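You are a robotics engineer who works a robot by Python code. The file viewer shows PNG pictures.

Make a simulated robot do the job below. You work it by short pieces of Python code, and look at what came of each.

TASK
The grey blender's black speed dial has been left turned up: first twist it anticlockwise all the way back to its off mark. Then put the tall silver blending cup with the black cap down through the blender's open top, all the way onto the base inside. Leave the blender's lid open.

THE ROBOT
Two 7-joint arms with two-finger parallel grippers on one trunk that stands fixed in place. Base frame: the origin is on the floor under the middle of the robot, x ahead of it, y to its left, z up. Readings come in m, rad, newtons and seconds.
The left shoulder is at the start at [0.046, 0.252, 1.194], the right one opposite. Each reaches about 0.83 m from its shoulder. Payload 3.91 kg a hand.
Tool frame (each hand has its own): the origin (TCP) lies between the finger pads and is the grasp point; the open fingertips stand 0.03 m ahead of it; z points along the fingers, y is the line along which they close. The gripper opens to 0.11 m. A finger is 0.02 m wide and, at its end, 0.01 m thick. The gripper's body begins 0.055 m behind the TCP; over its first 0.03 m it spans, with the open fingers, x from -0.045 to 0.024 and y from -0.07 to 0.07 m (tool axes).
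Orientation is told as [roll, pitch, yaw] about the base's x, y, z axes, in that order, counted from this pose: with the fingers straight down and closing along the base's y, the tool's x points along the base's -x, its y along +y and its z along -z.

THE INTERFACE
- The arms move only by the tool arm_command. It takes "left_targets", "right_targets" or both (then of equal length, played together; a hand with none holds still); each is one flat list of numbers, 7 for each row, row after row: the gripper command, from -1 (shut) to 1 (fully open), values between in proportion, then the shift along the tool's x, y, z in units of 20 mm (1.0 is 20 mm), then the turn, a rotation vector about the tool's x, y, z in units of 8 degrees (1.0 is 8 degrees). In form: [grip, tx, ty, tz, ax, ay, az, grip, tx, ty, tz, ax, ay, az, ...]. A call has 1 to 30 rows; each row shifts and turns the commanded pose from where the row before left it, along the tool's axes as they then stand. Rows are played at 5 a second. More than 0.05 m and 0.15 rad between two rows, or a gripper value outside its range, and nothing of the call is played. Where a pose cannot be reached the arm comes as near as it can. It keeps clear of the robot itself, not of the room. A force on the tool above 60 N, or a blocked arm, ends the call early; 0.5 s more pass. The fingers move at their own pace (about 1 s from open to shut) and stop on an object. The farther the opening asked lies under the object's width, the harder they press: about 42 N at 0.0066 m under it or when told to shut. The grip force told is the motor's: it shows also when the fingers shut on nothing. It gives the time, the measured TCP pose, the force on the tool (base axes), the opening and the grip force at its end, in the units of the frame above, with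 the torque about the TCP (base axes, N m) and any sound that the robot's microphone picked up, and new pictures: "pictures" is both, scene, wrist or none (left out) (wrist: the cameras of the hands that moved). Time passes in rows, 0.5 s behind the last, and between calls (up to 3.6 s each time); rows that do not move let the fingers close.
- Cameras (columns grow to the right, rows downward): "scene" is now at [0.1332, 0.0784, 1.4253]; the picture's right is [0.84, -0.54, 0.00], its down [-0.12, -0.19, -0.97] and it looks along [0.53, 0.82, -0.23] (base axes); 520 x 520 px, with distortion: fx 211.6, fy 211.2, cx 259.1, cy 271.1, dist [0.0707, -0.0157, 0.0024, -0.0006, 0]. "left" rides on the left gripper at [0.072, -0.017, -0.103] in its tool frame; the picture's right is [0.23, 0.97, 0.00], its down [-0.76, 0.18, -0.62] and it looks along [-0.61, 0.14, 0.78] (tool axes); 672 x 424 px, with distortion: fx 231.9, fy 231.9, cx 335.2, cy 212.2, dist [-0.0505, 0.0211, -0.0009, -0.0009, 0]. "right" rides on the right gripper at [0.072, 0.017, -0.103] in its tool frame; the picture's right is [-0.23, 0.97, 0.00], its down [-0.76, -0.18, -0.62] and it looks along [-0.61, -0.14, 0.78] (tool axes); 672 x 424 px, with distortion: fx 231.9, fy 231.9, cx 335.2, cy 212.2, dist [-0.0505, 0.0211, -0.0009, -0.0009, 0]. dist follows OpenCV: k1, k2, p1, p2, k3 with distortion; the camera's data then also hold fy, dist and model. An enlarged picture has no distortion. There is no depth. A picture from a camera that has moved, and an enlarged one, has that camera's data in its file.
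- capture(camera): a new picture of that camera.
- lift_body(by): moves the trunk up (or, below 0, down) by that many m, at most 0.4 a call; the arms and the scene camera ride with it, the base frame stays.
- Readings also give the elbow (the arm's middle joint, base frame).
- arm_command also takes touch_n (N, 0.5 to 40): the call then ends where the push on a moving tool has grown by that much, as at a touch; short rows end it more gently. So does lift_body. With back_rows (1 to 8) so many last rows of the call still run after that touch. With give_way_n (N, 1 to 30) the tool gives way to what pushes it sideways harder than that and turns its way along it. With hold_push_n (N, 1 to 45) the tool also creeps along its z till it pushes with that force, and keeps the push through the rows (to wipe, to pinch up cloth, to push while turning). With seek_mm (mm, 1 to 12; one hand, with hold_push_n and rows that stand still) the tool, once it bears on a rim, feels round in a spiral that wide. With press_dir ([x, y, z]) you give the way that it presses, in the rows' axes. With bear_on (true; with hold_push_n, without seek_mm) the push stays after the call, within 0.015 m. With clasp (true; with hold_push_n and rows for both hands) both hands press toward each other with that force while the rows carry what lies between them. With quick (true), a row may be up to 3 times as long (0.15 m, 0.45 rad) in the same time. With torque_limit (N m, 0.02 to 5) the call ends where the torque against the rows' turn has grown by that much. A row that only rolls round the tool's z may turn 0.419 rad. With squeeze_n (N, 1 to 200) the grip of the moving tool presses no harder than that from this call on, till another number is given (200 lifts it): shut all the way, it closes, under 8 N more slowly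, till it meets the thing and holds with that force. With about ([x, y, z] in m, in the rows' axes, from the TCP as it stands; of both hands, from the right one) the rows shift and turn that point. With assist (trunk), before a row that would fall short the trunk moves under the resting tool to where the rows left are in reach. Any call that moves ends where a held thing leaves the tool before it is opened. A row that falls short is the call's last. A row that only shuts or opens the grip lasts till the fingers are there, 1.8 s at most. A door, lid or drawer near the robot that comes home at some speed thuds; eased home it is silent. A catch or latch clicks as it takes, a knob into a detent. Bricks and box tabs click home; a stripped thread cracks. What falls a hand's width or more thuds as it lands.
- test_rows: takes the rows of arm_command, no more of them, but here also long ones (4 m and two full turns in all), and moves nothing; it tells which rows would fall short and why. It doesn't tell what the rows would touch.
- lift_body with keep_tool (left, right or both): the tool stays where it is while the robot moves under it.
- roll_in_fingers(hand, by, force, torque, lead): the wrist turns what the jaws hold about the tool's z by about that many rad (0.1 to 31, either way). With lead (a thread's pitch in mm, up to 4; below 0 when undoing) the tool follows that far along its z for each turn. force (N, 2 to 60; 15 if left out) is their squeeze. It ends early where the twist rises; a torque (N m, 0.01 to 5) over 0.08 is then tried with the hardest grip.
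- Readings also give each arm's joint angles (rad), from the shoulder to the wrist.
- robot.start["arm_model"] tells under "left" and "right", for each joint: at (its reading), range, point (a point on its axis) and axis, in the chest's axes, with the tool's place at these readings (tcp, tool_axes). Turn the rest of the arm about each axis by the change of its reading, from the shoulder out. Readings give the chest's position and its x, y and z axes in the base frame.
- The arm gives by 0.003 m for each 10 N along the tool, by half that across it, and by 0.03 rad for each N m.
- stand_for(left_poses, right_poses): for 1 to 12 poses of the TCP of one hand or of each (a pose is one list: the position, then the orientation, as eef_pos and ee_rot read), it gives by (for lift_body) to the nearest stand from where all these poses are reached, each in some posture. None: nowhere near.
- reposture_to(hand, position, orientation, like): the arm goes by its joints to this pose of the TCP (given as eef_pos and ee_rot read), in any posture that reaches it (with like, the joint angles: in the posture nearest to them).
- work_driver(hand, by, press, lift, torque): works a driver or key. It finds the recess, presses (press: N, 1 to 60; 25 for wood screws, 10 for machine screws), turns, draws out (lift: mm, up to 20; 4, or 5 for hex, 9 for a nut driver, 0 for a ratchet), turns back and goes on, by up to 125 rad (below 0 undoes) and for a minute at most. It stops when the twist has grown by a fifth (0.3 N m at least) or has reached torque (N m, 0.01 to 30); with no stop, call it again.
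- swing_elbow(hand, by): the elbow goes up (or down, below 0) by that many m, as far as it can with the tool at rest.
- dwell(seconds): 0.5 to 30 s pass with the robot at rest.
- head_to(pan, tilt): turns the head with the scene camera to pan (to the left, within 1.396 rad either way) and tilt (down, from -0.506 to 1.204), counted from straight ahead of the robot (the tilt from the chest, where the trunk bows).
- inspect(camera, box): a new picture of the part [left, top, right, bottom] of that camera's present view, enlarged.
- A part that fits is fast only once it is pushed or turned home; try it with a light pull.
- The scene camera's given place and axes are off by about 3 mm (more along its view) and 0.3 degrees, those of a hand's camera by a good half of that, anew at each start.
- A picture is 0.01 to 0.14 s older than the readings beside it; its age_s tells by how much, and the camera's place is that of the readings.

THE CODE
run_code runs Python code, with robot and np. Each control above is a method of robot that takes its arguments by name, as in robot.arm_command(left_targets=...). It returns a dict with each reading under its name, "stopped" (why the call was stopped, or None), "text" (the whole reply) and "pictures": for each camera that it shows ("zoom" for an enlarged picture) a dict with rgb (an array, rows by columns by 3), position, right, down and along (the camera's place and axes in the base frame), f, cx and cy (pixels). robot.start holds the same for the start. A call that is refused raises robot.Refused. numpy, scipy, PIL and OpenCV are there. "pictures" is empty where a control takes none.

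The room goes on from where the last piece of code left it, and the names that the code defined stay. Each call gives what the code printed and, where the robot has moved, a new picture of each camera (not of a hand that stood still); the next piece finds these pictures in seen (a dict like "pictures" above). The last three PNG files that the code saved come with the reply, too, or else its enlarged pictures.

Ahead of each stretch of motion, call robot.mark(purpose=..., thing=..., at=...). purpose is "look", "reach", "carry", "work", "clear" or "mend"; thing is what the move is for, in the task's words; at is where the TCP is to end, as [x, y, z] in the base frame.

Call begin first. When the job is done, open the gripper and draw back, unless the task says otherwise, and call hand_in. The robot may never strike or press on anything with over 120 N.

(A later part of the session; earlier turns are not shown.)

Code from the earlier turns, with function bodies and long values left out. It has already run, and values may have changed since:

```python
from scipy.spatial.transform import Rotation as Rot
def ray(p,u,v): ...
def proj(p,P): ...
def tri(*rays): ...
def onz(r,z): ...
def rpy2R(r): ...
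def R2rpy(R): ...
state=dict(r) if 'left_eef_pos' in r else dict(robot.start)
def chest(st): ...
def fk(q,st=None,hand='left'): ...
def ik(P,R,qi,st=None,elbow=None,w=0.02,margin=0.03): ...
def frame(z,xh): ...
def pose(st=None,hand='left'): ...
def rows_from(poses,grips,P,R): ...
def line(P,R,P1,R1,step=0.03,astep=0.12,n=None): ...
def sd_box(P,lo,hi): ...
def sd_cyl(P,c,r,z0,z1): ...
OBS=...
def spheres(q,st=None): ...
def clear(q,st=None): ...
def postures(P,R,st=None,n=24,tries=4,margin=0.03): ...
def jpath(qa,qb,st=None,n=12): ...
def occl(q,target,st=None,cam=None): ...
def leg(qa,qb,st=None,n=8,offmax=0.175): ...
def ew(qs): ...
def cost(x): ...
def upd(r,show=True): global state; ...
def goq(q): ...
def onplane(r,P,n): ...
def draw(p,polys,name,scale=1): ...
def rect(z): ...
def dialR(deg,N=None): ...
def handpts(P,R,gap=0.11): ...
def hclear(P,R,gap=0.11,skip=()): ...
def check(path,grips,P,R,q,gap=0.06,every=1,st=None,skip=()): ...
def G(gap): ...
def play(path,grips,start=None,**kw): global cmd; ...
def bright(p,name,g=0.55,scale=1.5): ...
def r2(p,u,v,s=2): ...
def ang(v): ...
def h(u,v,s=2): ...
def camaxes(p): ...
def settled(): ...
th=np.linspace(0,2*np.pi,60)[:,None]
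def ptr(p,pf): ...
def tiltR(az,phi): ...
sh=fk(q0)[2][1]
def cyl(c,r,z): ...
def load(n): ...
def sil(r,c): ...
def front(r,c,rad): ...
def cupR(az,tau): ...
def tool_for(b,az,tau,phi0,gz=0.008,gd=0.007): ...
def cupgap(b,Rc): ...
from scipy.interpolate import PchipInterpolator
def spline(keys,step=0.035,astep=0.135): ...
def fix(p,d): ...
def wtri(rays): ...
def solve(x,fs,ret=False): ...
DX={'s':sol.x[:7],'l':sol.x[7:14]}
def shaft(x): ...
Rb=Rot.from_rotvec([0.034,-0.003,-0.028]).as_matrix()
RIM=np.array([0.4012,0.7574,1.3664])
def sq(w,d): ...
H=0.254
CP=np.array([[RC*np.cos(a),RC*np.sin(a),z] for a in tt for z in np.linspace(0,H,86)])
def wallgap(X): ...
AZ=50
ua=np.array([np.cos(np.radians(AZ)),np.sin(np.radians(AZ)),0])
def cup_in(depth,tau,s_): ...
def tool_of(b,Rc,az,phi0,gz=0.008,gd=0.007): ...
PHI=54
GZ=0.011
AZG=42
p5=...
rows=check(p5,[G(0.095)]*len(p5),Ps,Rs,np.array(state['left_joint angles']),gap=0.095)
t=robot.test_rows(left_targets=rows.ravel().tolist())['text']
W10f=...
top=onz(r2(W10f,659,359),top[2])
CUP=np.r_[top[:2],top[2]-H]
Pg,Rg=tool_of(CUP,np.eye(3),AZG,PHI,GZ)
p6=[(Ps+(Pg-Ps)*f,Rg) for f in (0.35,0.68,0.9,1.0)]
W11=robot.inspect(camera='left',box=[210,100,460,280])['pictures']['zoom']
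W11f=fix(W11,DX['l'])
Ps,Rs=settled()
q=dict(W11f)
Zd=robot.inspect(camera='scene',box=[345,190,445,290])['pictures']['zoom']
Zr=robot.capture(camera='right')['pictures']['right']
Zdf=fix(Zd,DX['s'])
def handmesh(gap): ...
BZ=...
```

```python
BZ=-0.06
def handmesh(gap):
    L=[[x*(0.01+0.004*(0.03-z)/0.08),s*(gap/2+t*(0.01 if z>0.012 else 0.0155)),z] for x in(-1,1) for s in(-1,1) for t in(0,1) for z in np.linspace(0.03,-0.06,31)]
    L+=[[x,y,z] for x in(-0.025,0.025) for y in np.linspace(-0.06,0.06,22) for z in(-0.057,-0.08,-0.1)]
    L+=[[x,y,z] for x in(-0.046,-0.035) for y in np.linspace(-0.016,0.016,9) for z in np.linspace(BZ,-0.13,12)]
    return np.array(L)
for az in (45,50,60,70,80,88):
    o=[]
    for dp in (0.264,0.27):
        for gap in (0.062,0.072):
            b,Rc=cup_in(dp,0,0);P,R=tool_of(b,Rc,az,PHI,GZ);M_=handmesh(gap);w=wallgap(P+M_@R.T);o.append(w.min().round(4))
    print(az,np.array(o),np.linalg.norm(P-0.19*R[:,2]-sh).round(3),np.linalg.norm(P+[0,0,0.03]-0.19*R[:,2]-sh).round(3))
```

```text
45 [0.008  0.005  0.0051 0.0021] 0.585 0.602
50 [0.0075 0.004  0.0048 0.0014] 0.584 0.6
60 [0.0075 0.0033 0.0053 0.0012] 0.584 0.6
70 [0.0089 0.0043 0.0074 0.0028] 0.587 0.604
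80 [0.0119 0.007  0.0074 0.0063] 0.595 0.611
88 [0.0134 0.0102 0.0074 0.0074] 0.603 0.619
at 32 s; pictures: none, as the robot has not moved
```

```python
def cup_pose(b,tau,az,lean,taz=50):
    Rc=Rot.from_rotvec(np.array([0.034,-0.003,0])*lean).as_matrix()@cupR(taz,tau);return np.array(b,float),Rc,az
def inb(dp,s_=0): return RIM+Rb@(s_*ua-[0,0,dp])
K=[(CUP,0,AZG,0),(CUP+[0,0,0.04],0,AZG,0),([0.535,0.588,1.15],2,42,0),([0.485,0.58,1.30],13,43,0),([0.425,0.60,1.385],21,46,0.3),([0.395,0.68,1.402],24,50,0.7),(inb(-0.028,0.004),25,54,1),
(inb(0,0.004),22,55,1),(inb(0.03,0.004),18.5,55,1),(inb(0.06,0.002),15,55,1),(inb(0.09,0.003),11.5,56,1),(inb(0.12,0.003),8.5,58,1),(inb(0.15,0.003),5.5,62,1),(inb(0.18,0.002),3,68,1),(inb(0.21,0),0.7,75,1),(inb(0.232,0),0,79,1),(inb(0.27,0),0,79,1)]
KV=np.array([np.r_[k[0],k[1:]] for k in K]);ks=np.r_[0,np.cumsum(np.linalg.norm(np.diff(KV[:,:3],axis=0),axis=1))];KI=PchipInterpolator(ks,KV)
def at(s):
    v=KI(s);b,Rc,az=cup_pose(v[:3],*v[3:]);return b,Rc,tool_of(b,Rc,az,PHI,GZ)
print(ks.round(3))
q=np.array(state['left_joint angles']);M_=handmesh(0.062);ss=np.linspace(0,ks[-1],31)[1:];pp=[]
for s in ss:
    b,Rc,(P,R)=at(s);pp.append((P,R));q,e=ik(P,R,q,margin=0);X=b+CP@Rc.T
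    print(round(s,2),b.round(3),P.round(3),np.linalg.norm(P-0.19*R[:,2]-sh).round(3),q.round(2),round(e,3),'cup',wallgap(X).min().round(3),OBS['lid'](X).min().round(3),'hand',wallgap(P+M_@R.T).min().round(3),OBS['lid'](handpts(P,R,0.06)).min().round(3),clear(q))
print(robot.test_rows(left_targets=rows_from(pp,[-1]*30,Ps,Rs))['text'])
```

```text
[0.    0.04  0.172 0.331 0.437 0.524 0.604 0.632 0.662 0.692 0.722 0.752
 0.782 0.812 0.842 0.864 0.902]
0.03 [0.556 0.599 1.01 ] [0.551 0.594 1.266] 0.548 [ 2.16 -0.05  1.18  1.28 -1.37 -1.47  2.63] 0.0 cup 0.057 0.115 hand 0.046 0.03 (0.031, 'lid')
0.06 [0.555 0.598 1.04 ] [0.55  0.594 1.296] 0.56 [ 2.22 -0.03  1.15  1.21 -1.4  -1.51  2.66] 0.0 cup 0.057 0.088 hand 0.045 0.03 (0.031, 'lid')
0.09 [0.552 0.596 1.07 ] [0.546 0.59  1.325] 0.568 [ 2.27 -0.01  1.13  1.16 -1.43 -1.54  2.69] 0.0 cup 0.058 0.065 hand 0.044 0.031 (0.035, 'lid')
0.12 [0.546 0.593 1.099] [0.539 0.586 1.355] 0.575 [ 2.32 -0.01  1.1   1.11 -1.46 -1.57  2.71] 0.0 cup 0.058 0.052 hand 0.044 0.035 (0.041, 'lid')
0.15 [0.54  0.59  1.129] [0.531 0.58  1.384] 0.581 [ 2.37  0.    1.07  1.07 -1.48 -1.6   2.73] 0.0 cup 0.059 0.053 hand 0.046 0.036 (0.047, 'lid')
0.18 [0.533 0.587 1.158] [0.522 0.576 1.413] 0.589 [ 2.43  0.01  1.05  1.01 -1.5  -1.63  2.75] 0.0 cup 0.062 0.057 hand 0.06 0.04 (0.053, 'lid')
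0.21 [0.526 0.585 1.187] [0.511 0.569 1.442] 0.593 [ 2.48  0.01  1.02  0.98 -1.51 -1.65  2.76] 0.0 cup 0.065 0.061 hand 0.084 0.047 (0.066, 'lid')
0.24 [0.517 0.583 1.216] [0.496 0.56  1.47 ] 0.593 [ 2.52 -0.    1.    0.98 -1.53 -1.67  2.75] 0.0 cup 0.066 0.066 hand 0.109 0.055 (0.088, 'lid')
0.27 [0.508 0.582 1.245] [0.48  0.55  1.498] 0.592 [ 2.56 -0.03  0.97  0.99 -1.54 -1.68  2.74] 0.0 cup 0.067 0.069 hand 0.137 0.065 (0.107, 'lid')
0.3 [0.497 0.58  1.273] [0.462 0.54  1.524] 0.59 [ 2.6  -0.05  0.94  1.   -1.55 -1.69  2.73] 0.0 cup 0.067 0.07 hand 0.164 0.077 (0.129, 'lid')
0.33 [0.485 0.58  1.3  ] [0.443 0.532 1.548] 0.59 [ 2.64 -0.07  0.91  1.   -1.56 -1.69  2.71] 0.0 cup 0.067 0.069 hand 0.189 0.091 (0.152, 'lid')
0.36 [0.469 0.582 1.328] [0.421 0.525 1.573] 0.59 [ 2.69 -0.08  0.88  1.   -1.58 -1.7   2.7 ] 0.0 cup 0.065 0.063 hand 0.214 0.109 (0.178, 'lid')
0.39 [0.451 0.587 1.356] [0.395 0.522 1.597] 0.591 [ 2.74 -0.08  0.85  1.   -1.59 -1.7   2.69] 0.0 cup 0.06 0.055 hand 0.238 0.134 (0.206, 'lid')
0.42 [0.433 0.595 1.378] [0.371 0.521 1.616] 0.59 [ 2.77 -0.09  0.82  1.01 -1.6  -1.7   2.67] 0.0 cup 0.057 0.055 hand 0.255 0.158 (0.216, 'box')
0.45 [0.419 0.607 1.389] [0.353 0.528 1.624] 0.587 [ 2.79 -0.08  0.81  1.03 -1.6  -1.69  2.64] 0.0 cup 0.053 0.053 hand 0.261 0.17 (0.216, 'box')
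0.48 [0.405 0.634 1.397] [0.337 0.55  1.629] 0.588 [ 2.82 -0.05  0.8   1.02 -1.59 -1.66  2.62] 0.0 cup 0.042 0.047 hand 0.258 0.166 (0.214, 'box')
0.51 [0.396 0.667 1.402] [0.326 0.579 1.631] 0.592 [ 2.84  0.01  0.8   0.99 -1.58 -1.62  2.61] 0.0 cup 0.032 0.047 hand 0.252 0.154 (0.211, 'box')
0.54 [0.396 0.7   1.402] [0.324 0.608 1.63 ] 0.598 [ 2.85  0.07  0.81  0.94 -1.57 -1.57  2.63] 0.0 cup 0.025 0.047 hand 0.245 0.137 (0.206, 'lid')
0.57 [0.401 0.738 1.399] [0.327 0.644 1.626] 0.608 [ 2.86  0.15  0.82  0.85 -1.55 -1.52  2.67] 0.0 cup 0.027 0.043 hand 0.24 0.117 (0.182, 'lid')
0.6 [0.404 0.759 1.395] [0.33  0.664 1.621] 0.612 [ 2.86  0.2   0.83  0.81 -1.54 -1.48  2.7 ] 0.0 cup 0.041 0.039 hand 0.233 0.107 (0.167, 'lid')
0.63 [0.404 0.76  1.367] [0.338 0.674 1.599] 0.61 [ 2.83  0.21  0.84  0.83 -1.55 -1.49  2.71] 0.0 cup 0.031 0.039 hand 0.21 0.09 (0.145, 'lid')
0.66 [0.404 0.761 1.337] [0.347 0.686 1.575] 0.611 [ 2.8   0.24  0.86  0.81 -1.56 -1.51  2.72] 0.0 cup 0.025 0.044 hand 0.184 0.073 (0.123, 'lid')
0.69 [0.403 0.761 1.307] [0.356 0.697 1.55 ] 0.612 [ 2.77  0.27  0.88  0.81 -1.57 -1.53  2.72] 0.0 cup 0.02 0.049 hand 0.158 0.062 (0.102, 'lid')
0.72 [0.404 0.763 1.277] [0.366 0.71  1.525] 0.615 [ 2.74  0.31  0.89  0.77 -1.58 -1.54  2.75] 0.0 cup 0.017 0.05 hand 0.131 0.051 (0.079, 'lid')
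0.75 [0.404 0.764 1.247] [0.375 0.721 1.498] 0.615 [ 2.69  0.33  0.91  0.77 -1.59 -1.54  2.79] 0.0 cup 0.015 0.05 hand 0.104 0.043 (0.06, 'lid')
0.78 [0.404 0.765 1.217] [0.384 0.732 1.47 ] 0.617 [ 2.64  0.36  0.91  0.75 -1.6  -1.54  2.87] 0.0 cup 0.016 0.048 hand 0.076 0.034 (0.043, 'lid')
0.81 [0.403 0.765 1.187] [0.391 0.74  1.441] 0.617 [ 2.57  0.38  0.91  0.75 -1.62 -1.54  2.98] 0.0 cup 0.017 0.046 hand 0.049 0.028 (0.026, 'lid')
0.84 [0.402 0.765 1.157] [0.397 0.747 1.412] 0.618 [ 2.44  0.37  0.87  0.88 -1.57 -1.56  3.  ] 0.014 cup 0.019 0.042 hand 0.026 0.019 (0.02, 'lid')
0.87 [0.402 0.766 1.127] [0.4   0.751 1.382] 0.609 [ 2.36  0.34  0.9   0.99 -1.57 -1.53  3.  ] 0.02 cup 0.01 0.041 hand 0.015 0.014 (0.017, 'lid')
0.9 [0.402 0.767 1.097] [0.4   0.752 1.352] 0.594 [ 2.3   0.33  0.95  1.05 -1.57 -1.5   3.  ] 0.012 cup 0.004 0.045 hand 0.007 0.014 (-0.004, 'top')
left hand would fall short: row 28, 29 (row 28: joint 7 at its end (1 is at the shoulder); short by 0.019 m and 0.087 rad; another posture of the arm reaches the last pose; with assist the robot looks for a place from which the rows are in reach)
at 32 s; pictures: scene
```

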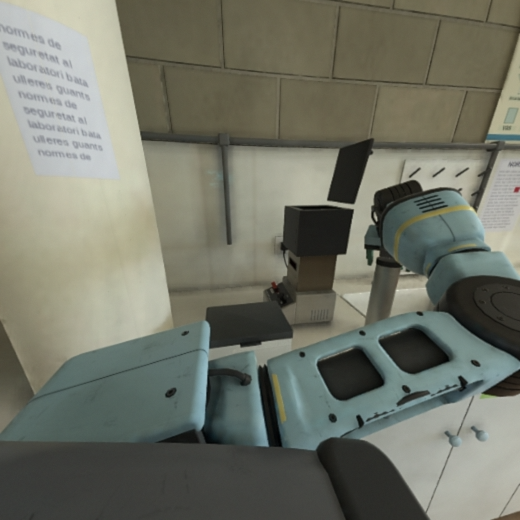

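```python
ua=np.array([np.cos(np.radians(46)),np.sin(np.radians(46)),0])
def cup_pose(b,tau,az,lean,taz=46):
    Rc=Rot.from_rotvec(np.array([0.034,-0.003,0])*lean).as_matrix()@cupR(taz,tau);return np.array(b,float),Rc,az
K=[(CUP,0,AZG,0),(CUP+[0,0,0.04],0,AZG,0),([0.535,0.582,1.15],2,42,0),([0.485,0.575,1.30],11,43,0),([0.425,0.60,1.385],19,44,0.3),([0.395,0.68,1.402],23,45,0.7),(inb(-0.028,0.004),24.5,46,1),
(inb(0,0.004),22,46,1),(inb(0.03,0.004),18.5,46,1),(inb(0.06,0.002),15,46,1),(inb(0.09,0.003),11.5,46,1),(inb(0.12,0.003),8.5,46,1),(inb(0.15,0.003),5.5,46,1),(inb(0.18,0.002),2.7,45,1),(inb(0.21,0),0.4,44.5,1),(inb(0.232,0),0,44,1),(inb(0.27,0),0,44,1)]
KV=np.array([np.r_[k[0],k[1:]] for k in K]);ks=np.r_[0,np.cumsum(np.linalg.norm(np.diff(KV[:,:3],axis=0),axis=1))];KI=PchipInterpolator(ks,KV)
print(ks.round(3))
q=np.array(state['left_joint angles']);ss=np.linspace(0,ks[-1],31)[1:];pp=[]
for i,s in enumerate(ss):
    b,Rc,(P,R)=at(s);pp.append((P,R));q,e=ik(P,R,q,margin=0);X=b+CP@Rc.T
    if i>14 or i%3==0: print(round(s,2),b.round(3),np.linalg.norm(P-0.19*R[:,2]-sh).round(3),q.round(2),round(e,3),'cup',wallgap(X).min().round(3),OBS['lid'](X).min().round(3),'hand',wallgap(P+M_@R.T).min().round(3),OBS['lid'](handpts(P,R,0.06)).min().round(3),clear(q))
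print(robot.test_rows(left_targets=rows_from(pp,[-1]*30,Ps,Rs))['text'])
```

```text
[0.    0.04  0.173 0.331 0.438 0.525 0.606 0.634 0.664 0.694 0.724 0.754
 0.784 0.814 0.844 0.866 0.904]
0.03 [0.556 0.599 1.01 ] 0.548 [ 2.16 -0.05  1.18  1.28 -1.37 -1.47  2.63] 0.0 cup 0.057 0.115 hand 0.046 0.03 (0.031, 'lid')
0.12 [0.546 0.589 1.099] 0.573 [ 2.32 -0.02  1.1   1.13 -1.46 -1.58  2.71] 0.0 cup 0.059 0.056 hand 0.047 0.039 (0.044, 'lid')
0.21 [0.526 0.58  1.187] 0.592 [ 2.48  0.    1.02  0.99 -1.52 -1.66  2.76] 0.0 cup 0.071 0.066 hand 0.087 0.051 (0.07, 'lid')
0.3 [0.497 0.575 1.273] 0.599 [ 2.62 -0.02  0.95  0.93 -1.56 -1.71  2.77] 0.0 cup 0.072 0.073 hand 0.163 0.074 (0.124, 'lid')
0.39 [0.451 0.584 1.356] 0.603 [ 2.78 -0.03  0.87  0.89 -1.58 -1.73  2.73] 0.0 cup 0.062 0.058 hand 0.236 0.127 (0.199, 'lid')
0.48 [0.405 0.634 1.397] 0.598 [ 2.87 -0.    0.83  0.94 -1.58 -1.69  2.61] 0.0 cup 0.041 0.047 hand 0.256 0.163 (0.212, 'box')
0.51 [0.396 0.666 1.401] 0.6 [ 2.89  0.05  0.84  0.92 -1.56 -1.65  2.58] 0.0 cup 0.032 0.047 hand 0.252 0.155 (0.21, 'box')
0.54 [0.396 0.699 1.402] 0.605 [ 2.91  0.11  0.85  0.87 -1.54 -1.6   2.57] 0.0 cup 0.026 0.047 hand 0.246 0.14 (0.206, 'box')
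0.57 [0.401 0.737 1.4  ] 0.614 [ 2.93  0.19  0.86  0.79 -1.52 -1.55  2.59] 0.0 cup 0.028 0.043 hand 0.241 0.122 (0.188, 'lid')
0.6 [0.404 0.759 1.395] 0.618 [ 2.93  0.24  0.87  0.74 -1.51 -1.51  2.59] 0.0 cup 0.041 0.039 hand 0.235 0.113 (0.175, 'lid')
0.63 [0.404 0.76  1.367] 0.613 [ 2.89  0.24  0.89  0.8  -1.51 -1.52  2.56] 0.0 cup 0.031 0.039 hand 0.211 0.098 (0.156, 'lid')
0.66 [0.404 0.761 1.337] 0.614 [ 2.86  0.27  0.9   0.79 -1.52 -1.54  2.57] 0.0 cup 0.026 0.044 hand 0.186 0.079 (0.134, 'lid')
0.69 [0.403 0.761 1.307] 0.614 [ 2.82  0.3   0.92  0.78 -1.53 -1.55  2.57] 0.0 cup 0.02 0.05 hand 0.16 0.067 (0.114, 'lid')
0.72 [0.404 0.763 1.277] 0.617 [ 2.79  0.34  0.94  0.75 -1.54 -1.56  2.59] 0.0 cup 0.017 0.051 hand 0.133 0.056 (0.092, 'lid')
0.75 [0.404 0.764 1.247] 0.617 [ 2.75  0.36  0.96  0.75 -1.54 -1.57  2.59] 0.0 cup 0.015 0.051 hand 0.105 0.047 (0.077, 'lid')
0.78 [0.404 0.765 1.217] 0.618 [ 2.71  0.39  0.98  0.74 -1.54 -1.57  2.6 ] 0.0 cup 0.016 0.049 hand 0.078 0.038 (0.064, 'lid')
0.81 [0.403 0.765 1.187] 0.618 [ 2.67  0.42  1.01  0.74 -1.54 -1.58  2.58] 0.0 cup 0.017 0.045 hand 0.054 0.031 (0.055, 'lid')
0.84 [0.402 0.765 1.157] 0.615 [ 2.62  0.43  1.04  0.77 -1.53 -1.57  2.55] 0.0 cup 0.02 0.042 hand 0.034 0.026 (0.048, 'lid')
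0.87 [0.402 0.766 1.127] 0.601 [ 2.55  0.4   1.08  0.9  -1.51 -1.55  2.47] 0.0 cup 0.01 0.041 hand 0.019 0.025 (0.03, 'top')
0.9 [0.402 0.767 1.097] 0.586 [ 2.48  0.37  1.12  1.03 -1.48 -1.52  2.4 ] 0.0 cup 0.004 0.045 hand 0.005 0.039 (-0.0, 'top')
every row is in reach
at 32 s; pictures: scene
```

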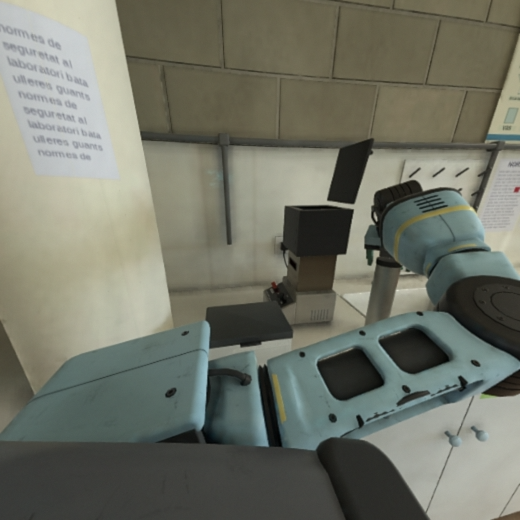

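```python
Pend=at(ks[-1])[2][0]
r=upd(robot.arm_command(left_targets=[-1,0,0,0,0,0,0,-1,0,0,0,0,0,0]))
Pa,Ra=settled()
if 0.055<r['left_finger_gap']<0.066:
    robot.mark(purpose='carry',thing='tall silver blending cup',at=Pend.tolist())
    p7=[at(s)[2] for s in (0.005,0.018,0.04,0.065,0.09)]
    r=play(p7,-1,start=(Pa,Ra))
    Ze=robot.inspect(camera='scene',box=[335,215,435,315])['pictures']['zoom']
```

```text
{'stopped': None, 'time_s': 32.9, 'left_eef_pos': [0.552, 0.594, 1.2356], 'left_ee_rot': [-0.003, 0.629, -2.41], 'left_wrist_force': [0.6, -0.4, -1.3], 'left_wrist_torque': [0.0, -0.01, -0.01], 'left_finger_gap': 0.0633, 'left_gripper_force': 41.5, 'left_joint angles': [2.112, -0.08, 1.208, 1.353, -1.34, -1.44, 2.592], 'left_elbow': [0.3764, 0.25, 1.2659], 'chest position': [0.0274, -0.0006, 1.2015]}
{'left_mean force': [-0.08, -0.2, -0.15], 'right_mean force': [-0.12, 0.02, -0.02], "left joints allow a turn about the tool's z of": [6.109, -0.349]}
{'stopped': None, 'time_s': 34.4, 'left_eef_pos': [0.5449, 0.5881, 1.3246], 'left_ee_rot': [0.0, 0.637, -2.407], 'left_wrist_force': [-0.4, -0.2, -3.8], 'left_wrist_torque': [-0.01, 0.02, 0.01], 'left_finger_gap': 0.0633, 'left_gripper_force': 42.0, 'left_joint angles': [2.26, -0.017, 1.11, 1.168, -1.419, -1.553, 2.686], 'left_elbow': [0.3575, 0.2719, 1.3127], 'chest position': [0.0275, -0.0004, 1.2015]}
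{"left joints allow a turn about the tool's z of": [5.76, -0.175]}
err [-0.0011 -0.0005 -0.0003] [ 0.0013 -0.0021  0.0016]
at 34 s; pictures: scene, left, 159_zoom.png
```

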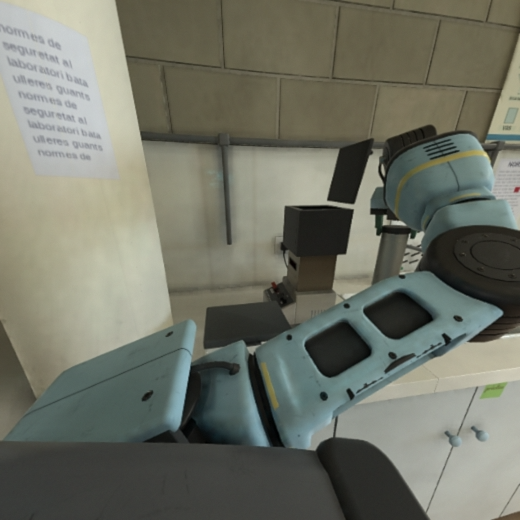

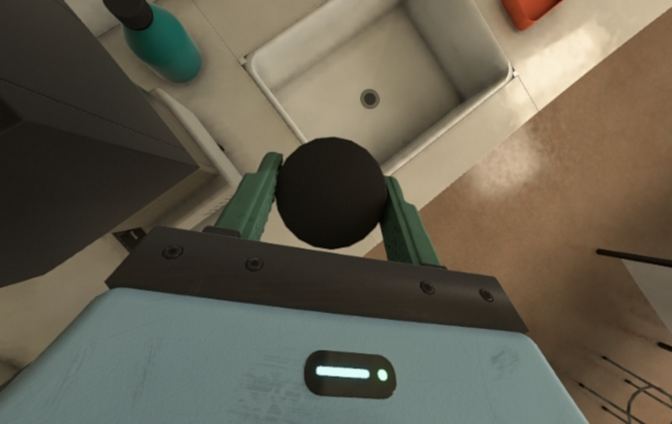

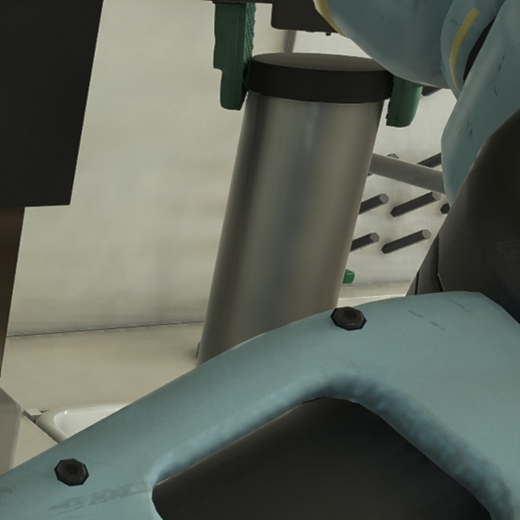

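```python
W12=robot.inspect(camera='left',box=[230,120,430,270])['pictures']['zoom']
r=upd(robot.lift_body(by=0.055));print(r['chest axes'],r['trunk travel left (down, up)'])
qc=np.array(state['left_joint angles']);sh=fk(qc)[2][1];print(sh,fk(qc)[0])
o=[]
for dp in (-0.028,0,0.03,0.06,0.09,0.12,0.15,0.18,0.21,0.24,0.27):
    for tau in np.arange(0,50,0.5):
        b,Rc,az=cup_pose(inb(dp,0.002),tau,46,1);P,R=tool_of(b,Rc,az,PHI,GZ)
        if np.linalg.norm(P-0.19*R[:,2]-sh)<0.622: o.append((dp,float(tau),round(float(cupgap(b,Rc)),3)));break
print(o)
```

```text
{'stopped': None, 'time_s': 35.6, 'left_eef_pos': [0.5504, 0.5882, 1.3767], 'left_ee_rot': [-0.003, 0.634, -2.411], 'left_wrist_force': [0.3, 0.4, -2.9], 'left_wrist_torque': [-0.02, 0.0, 0.02], 'left_finger_gap': 0.0633, 'left_gripper_force': 42.4, 'left_joint angles': [1.934, 0.113, 0.846, 0.993, -1.124, -1.656, 2.861], 'left_elbow': [0.3278, 0.3127, 1.339], 'chest position': [-0.0067, 0.0006, 1.2559]}
[[0.9871, -0.0001, -0.1602], [0.0, 1.0, -0.0006], [0.1602, 0.0006, 0.9871]] [-0.506, 0.008]
[0.013  0.2526 1.2525] [0.5501 0.5893 1.376 ]
[(-0.028, 19.0, 0.04), (0, 16.0, 0.032), (0.03, 12.5, 0.028), (0.06, 10.0, 0.019), (0.09, 7.0, 0.019), (0.12, 4.5, 0.018), (0.15, 2.0, 0.019), (0.18, 0.0, 0.019), (0.21, 0.0, 0.019), (0.24, 0.0, 0.009), (0.27, 0.0, 0.003)]
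at 36 s; pictures: scene, right, left, 161_zoom.png
```

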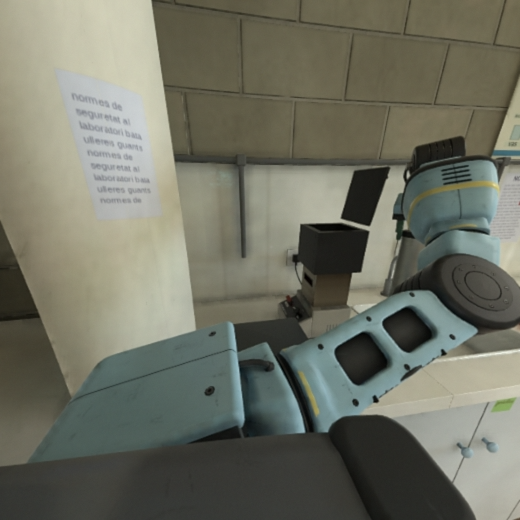

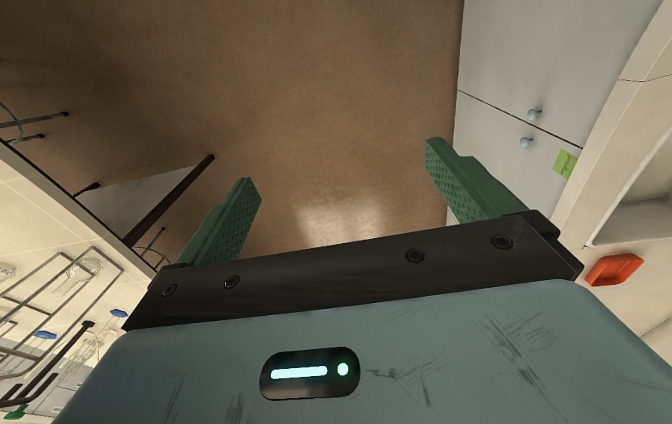

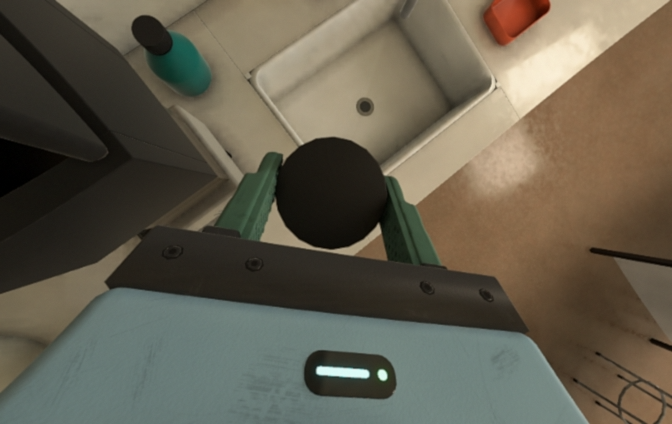

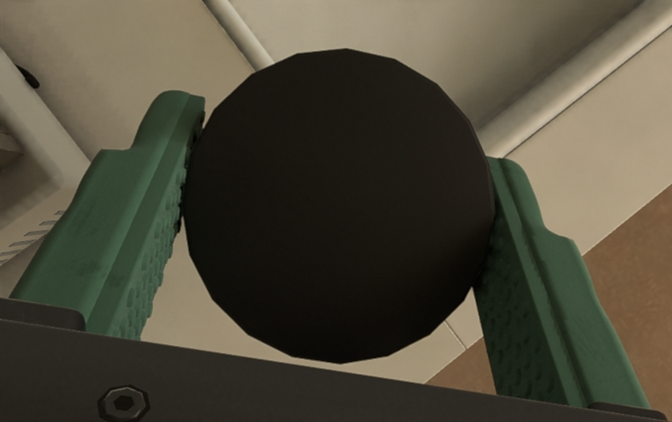

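```python
Ps,Rs=settled()
def cup_from(P,R,phi=None):
    Rc=R@tiltR(0,phi or PHI).T;return P+GZ*R[:,2]-Rc[:,2]*(H-0.007),Rc
b0,Rc0=cup_from(Ps,Rs);print(b0,Rc0[:,2])
K=[(b0,0.3,AZG,0),([0.53,0.58,1.19],1.5,39,0),([0.48,0.572,1.305],6,38,0),([0.425,0.60,1.387],12,39,0.3),([0.395,0.68,1.400],16.5,42,0.7),(inb(-0.026,0.003),19.5,45,1),
(inb(0,0.003),17,45,1),(inb(0.03,0.003),13.5,45,1),(inb(0.06,0.002),10.5,45,1),(inb(0.09,0.002),7.5,45,1),(inb(0.12,0.002),5,45,1),(inb(0.15,0.002),2.5,45,1),(inb(0.18,0.001),0.6,44.5,1),(inb(0.21,0),0,44,1),(inb(0.232,0),0,44,1),(inb(0.27,0),0,44,1)]
KV=np.array([np.r_[k[0],k[1:]] for k in K]);ks=np.r_[0,np.cumsum(np.linalg.norm(np.diff(KV[:,:3],axis=0),axis=1))];KI=PchipInterpolator(ks,KV)
print(ks.round(3))
q=np.array(state['left_joint angles']);ss=np.linspace(0,ks[-1],27)[1:];pp=[]
for i,s in enumerate(ss):
    b,Rc,(P,R)=at(s);pp.append((P,R));q,e=ik(P,R,q,margin=0);X=b+CP@Rc.T
    print(round(s,2),b.round(3),np.linalg.norm(P-0.19*R[:,2]-sh).round(3),q.round(2),round(e,3),'cup',wallgap(X).min().round(3),OBS['lid'](X).min().round(3),'hand',wallgap(P+M_@R.T).min().round(3),OBS['lid'](handpts(P,R,0.06)).min().round(3),clear(q))
print(robot.test_rows(left_targets=rows_from(pp,[-1]*30,Ps,Rs))['text'])
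```

```text
[0.5543 0.595  1.1202] [-0.004  -0.0058  1.    ]
[0.    0.075 0.201 0.304 0.39  0.47  0.496 0.526 0.556 0.586 0.616 0.646
 0.676 0.706 0.728 0.766]
0.03 [0.545 0.588 1.148] 0.592 [ 1.99  0.11  0.83  0.99 -1.14 -1.7   2.83] 0.0 cup 0.059 0.053 hand 0.056 0.034 (0.044, 'lid')
0.06 [0.536 0.582 1.175] 0.593 [ 2.04  0.11  0.81  0.98 -1.15 -1.74  2.81] 0.0 cup 0.064 0.059 hand 0.071 0.041 (0.053, 'lid')
0.09 [0.525 0.579 1.202] 0.595 [ 2.09  0.11  0.78  0.96 -1.16 -1.77  2.8 ] 0.0 cup 0.069 0.063 hand 0.093 0.047 (0.067, 'lid')
0.12 [0.515 0.576 1.229] 0.598 [ 2.15  0.11  0.76  0.94 -1.18 -1.79  2.79] 0.0 cup 0.073 0.067 hand 0.117 0.052 (0.077, 'lid')
0.15 [0.503 0.574 1.257] 0.6 [ 2.2   0.11  0.74  0.92 -1.19 -1.82  2.78] 0.0 cup 0.074 0.069 hand 0.142 0.057 (0.09, 'lid')
0.18 [0.491 0.572 1.284] 0.603 [ 2.26  0.11  0.72  0.9  -1.21 -1.84  2.78] 0.0 cup 0.075 0.071 hand 0.168 0.062 (0.109, 'lid')
0.21 [0.478 0.572 1.309] 0.605 [ 2.31  0.11  0.69  0.87 -1.22 -1.86  2.77] 0.0 cup 0.075 0.07 hand 0.192 0.071 (0.132, 'lid')
0.24 [0.462 0.576 1.338] 0.609 [ 2.38  0.11  0.67  0.84 -1.23 -1.87  2.76] 0.0 cup 0.071 0.066 hand 0.218 0.087 (0.157, 'lid')
0.27 [0.445 0.585 1.365] 0.612 [ 2.44  0.12  0.65  0.81 -1.24 -1.87  2.75] 0.0 cup 0.062 0.058 hand 0.241 0.111 (0.183, 'lid')
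0.29 [0.429 0.596 1.384] 0.612 [ 2.48  0.13  0.63  0.81 -1.25 -1.87  2.72] 0.0 cup 0.057 0.054 hand 0.257 0.132 (0.204, 'lid')
0.32 [0.416 0.613 1.392] 0.607 [ 2.49  0.14  0.61  0.86 -1.25 -1.87  2.67] 0.0 cup 0.048 0.05 hand 0.26 0.143 (0.215, 'lid')
0.35 [0.403 0.641 1.397] 0.604 [ 2.5   0.17  0.61  0.88 -1.25 -1.84  2.63] 0.0 cup 0.037 0.045 hand 0.258 0.143 (0.215, 'lid')
0.38 [0.395 0.673 1.4  ] 0.605 [ 2.52  0.21  0.61  0.88 -1.23 -1.8   2.61] 0.0 cup 0.031 0.047 hand 0.256 0.136 (0.206, 'lid')
0.41 [0.397 0.706 1.399] 0.608 [ 2.52  0.26  0.61  0.85 -1.22 -1.74  2.61] 0.0 cup 0.026 0.046 hand 0.252 0.123 (0.192, 'lid')
0.44 [0.401 0.742 1.397] 0.613 [ 2.53  0.32  0.62  0.79 -1.2  -1.67  2.62] 0.0 cup 0.03 0.042 hand 0.246 0.11 (0.174, 'lid')
0.47 [0.403 0.759 1.392] 0.614 [ 2.53  0.34  0.63  0.79 -1.19 -1.63  2.62] 0.0 cup 0.039 0.04 hand 0.239 0.105 (0.165, 'lid')
0.5 [0.403 0.76  1.361] 0.613 [ 2.48  0.36  0.65  0.8  -1.19 -1.65  2.62] 0.0 cup 0.03 0.039 hand 0.212 0.085 (0.141, 'lid')
0.53 [0.403 0.761 1.332] 0.616 [ 2.46  0.39  0.67  0.77 -1.19 -1.65  2.63] 0.0 cup 0.027 0.044 hand 0.186 0.064 (0.118, 'lid')
0.56 [0.403 0.761 1.303] 0.616 [ 2.41  0.41  0.7   0.77 -1.19 -1.66  2.63] 0.0 cup 0.019 0.047 hand 0.159 0.053 (0.097, 'lid')
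0.59 [0.403 0.762 1.273] 0.617 [ 2.37  0.44  0.72  0.76 -1.19 -1.66  2.64] 0.0 cup 0.018 0.048 hand 0.132 0.044 (0.077, 'lid')
0.62 [0.403 0.763 1.244] 0.616 [ 2.32  0.46  0.75  0.77 -1.19 -1.67  2.63] 0.0 cup 0.018 0.047 hand 0.105 0.037 (0.063, 'lid')
0.65 [0.403 0.764 1.214] 0.616 [ 2.28  0.48  0.78  0.77 -1.18 -1.66  2.63] 0.0 cup 0.019 0.044 hand 0.079 0.03 (0.054, 'lid')
0.68 [0.403 0.764 1.185] 0.612 [ 2.21  0.48  0.81  0.81 -1.17 -1.66  2.61] 0.0 cup 0.02 0.041 hand 0.054 0.025 (0.048, 'lid')
0.71 [0.402 0.765 1.155] 0.6 [ 2.13  0.46  0.86  0.92 -1.15 -1.66  2.54] 0.0 cup 0.02 0.041 hand 0.033 0.025 (0.048, 'lid')
0.74 [0.402 0.766 1.126] 0.586 [ 2.05  0.44  0.9   1.03 -1.12 -1.65  2.49] 0.0 cup 0.009 0.041 hand 0.019 0.025 (0.029, 'top')
0.77 [0.402 0.767 1.097] 0.574 [ 1.97  0.42  0.95  1.12 -1.1  -1.64  2.45] 0.0 cup 0.004 0.045 hand 0.005 0.039 (-0.0, 'top')
every row is in reach
at 36 s; pictures: scene
```

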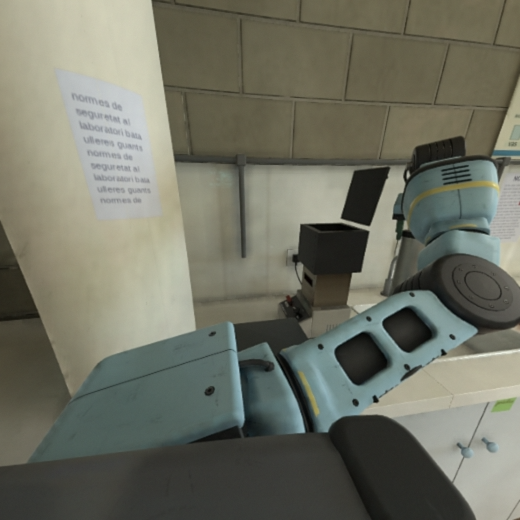

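```python
def ease(s0,s1,vmax=0.028):
    n=int(np.ceil((s1-s0)/vmax))+2;w=np.ones(n);w[0]=w[-1]=0.33
    if n>4: w[1]=w[-2]=0.67
    return s0+(s1-s0)*np.cumsum(w)/w.sum()
robot.mark(purpose='carry',thing='tall silver blending cup',at=at(ks[5])[2][0].tolist())
p8=[at(s)[2] for s in ease(0,ks[5])]
r=play(p8,-1,start=(Ps,Rs))
def cupdraw(p,b,Rc,name,scale=2,g=0.7,extra=[]):
    q=dict(p);q['rgb']=255*(p['rgb']/255.)**g
    ring=lambda r_,z: b+np.c_[r_*np.cos(th),r_*np.sin(th),np.full(len(th),z)]@Rc.T
    draw(q,[(ring(0.03,0),(255,0,0)),(ring(0.03,0.12),(255,0,0)),(ring(0.0317,H),(255,0,0)),(sq(0.0795,0),(0,255,0)),(sq(0.062,0),(0,255,0))]+extra,name,scale)
Ps,Rs=settled();b,Rc=cup_from(Ps,Rs);print(b,Rc[:,2])
W13=robot.inspect(camera='left',box=[230,120,430,270])['pictures']['zoom'];cupdraw(fix(W13,DX['l']),b,Rc,'a.png')
Zf=robot.inspect(camera='scene',box=[250,90,430,270])['pictures']['zoom'];cupdraw(fix(Zf,DX['s']),b,Rc,'b.png')
```

```text
{'stopped': None, 'time_s': 40.6, 'left_eef_pos': [0.3354, 0.6845, 1.6338], 'left_ee_rot': [-0.052, 0.992, -2.397], 'left_wrist_force': [-0.5, -0.5, -4.6], 'left_wrist_torque': [-0.17, 0.15, -0.04], 'left_finger_gap': 0.0633, 'left_gripper_force': 41.8, 'left_joint angles': [2.536, 0.337, 0.653, 0.77, -1.215, -1.623, 2.625], 'left_elbow': [0.2036, 0.3789, 1.4961], 'chest position': [-0.0102, -0.0003, 1.256]}
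{"left joints allow a turn about the tool's z of": [5.76, -0.349]}
err [-0.0035 -0.0003  0.0048] [-0.001   0.0021  0.0014]
[0.3982 0.7586 1.3958] [-0.2351 -0.2715  0.9333]
at 41 s; pictures: scene, right, left, a.png, b.png
```

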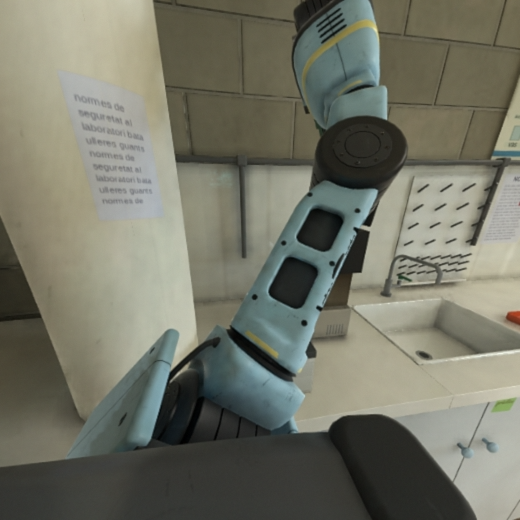

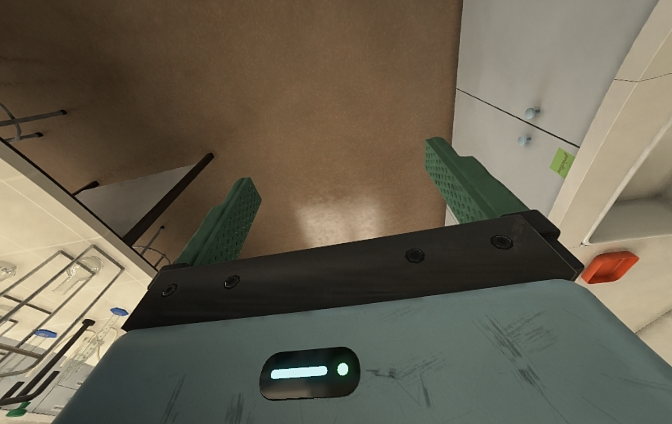

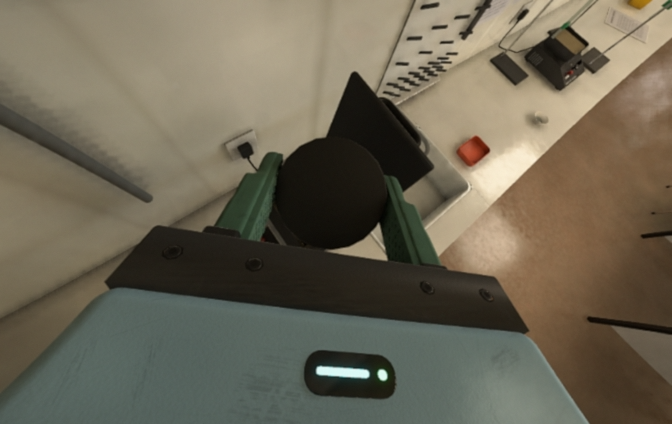

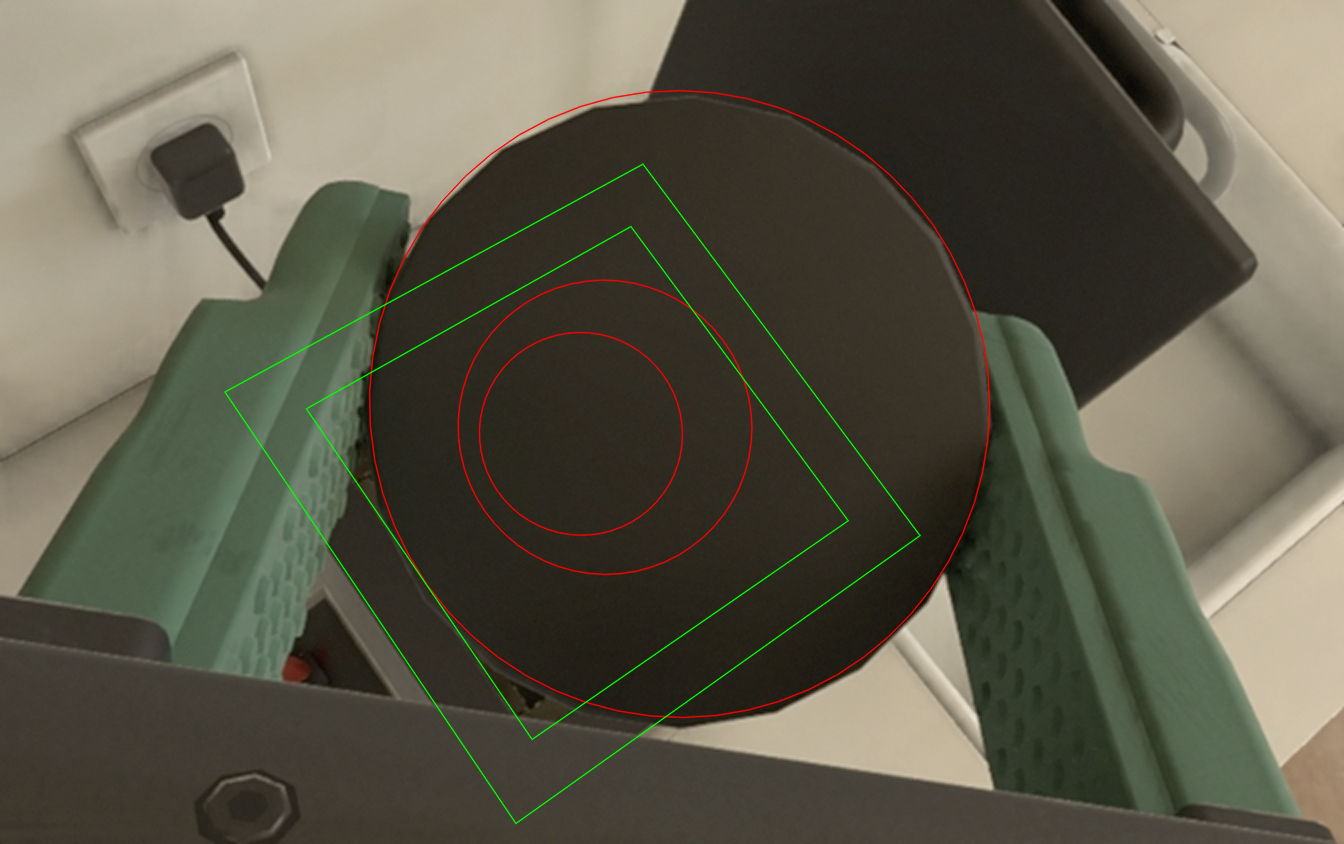

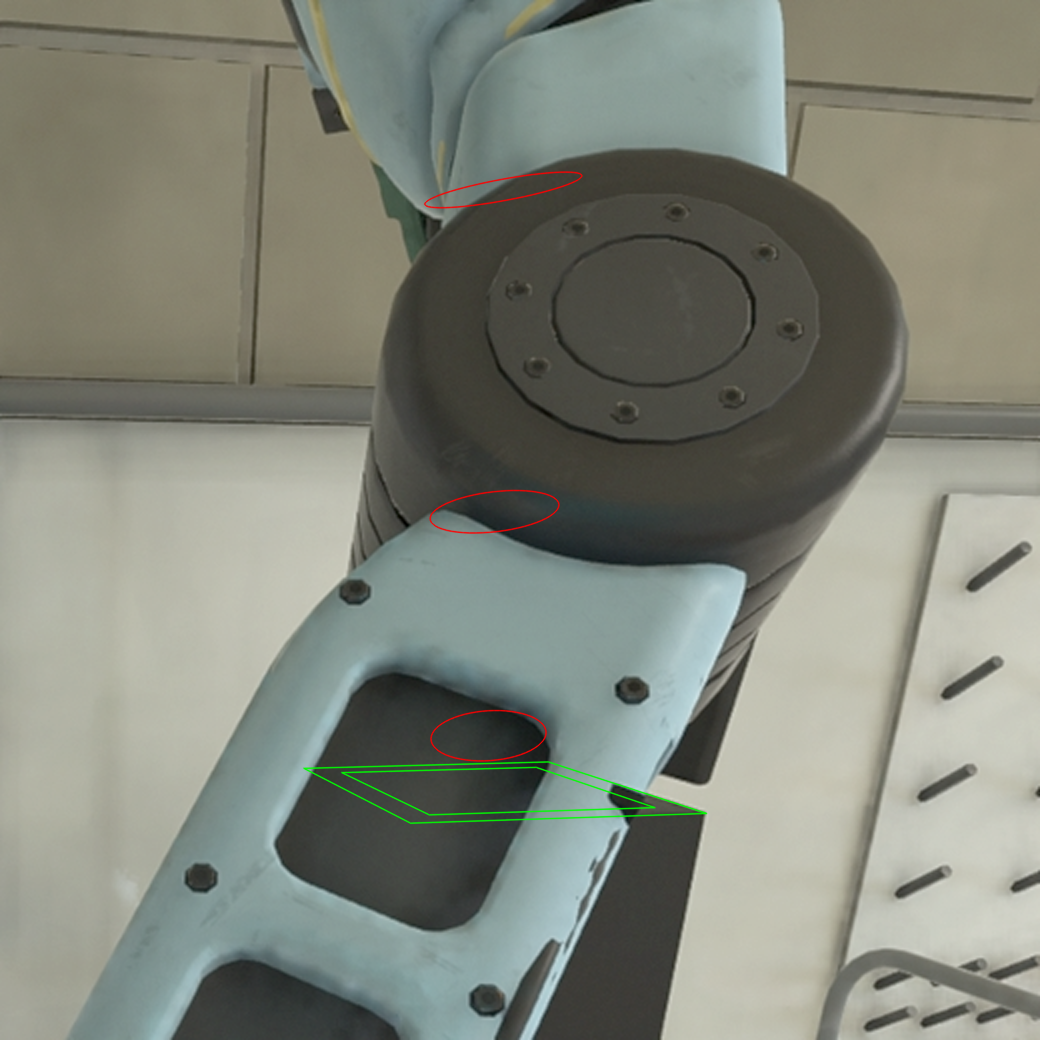

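```python
robot.mark(purpose='carry',thing='tall silver blending cup',at=at(ks[-1])[2][0].tolist())
p9=[at(s)[2] for s in ease(ks[5],ks[13],0.016)]
t=robot.test_rows(left_targets=rows_from(p9,[-1]*30,Ps,Rs))['text'];print(t,len(p9))
if t.startswith('every'):
    r=play(p9,-1,start=(Ps,Rs))
    Ps,Rs=settled();b,Rc=cup_from(Ps,Rs);print('foot in shaft',(b-RIM)@Rb,'axis',Rc[:,2]@Rb)
    W14=robot.inspect(camera='left',box=[230,120,430,270])['pictures']['zoom'];cupdraw(fix(W14,DX['l']),b,Rc,'a.png',g=0.5)
    W15=robot.inspect(camera='left',box=[120,20,540,290])['pictures']['zoom'];cupdraw(fix(W15,DX['l']),b,Rc,'b.png',g=0.5,extra=[(sq(0.0503,0.058),(0,255,255))])
```

```text
every row is in reach 17
{'stopped': None, 'time_s': 44.4, 'left_eef_pos': [0.3989, 0.7509, 1.4128], 'left_ee_rot': [-0.026, 0.653, -2.386], 'left_wrist_force': [0.4, -0.4, -4.1], 'left_wrist_torque': [-0.01, 0.04, 0.01], 'left_finger_gap': 0.0633, 'left_gripper_force': 41.5, 'left_joint angles': [2.166, 0.456, 0.888, 0.892, -1.196, -1.637, 2.555], 'left_elbow': [0.2637, 0.4164, 1.3886], 'chest position': [-0.006, 0.0018, 1.2557]}
{"left joints allow a turn about the tool's z of": [6.109, -0.349]}
err [ 0.0024 -0.0004  0.0007] [-0.0019 -0.0005  0.0032]
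foot in shaft [ 0.0016 -0.0013 -0.2092] axis [0.0003 0.002  1.    ]
at 44 s; pictures: scene, left, a.png, b.png
```

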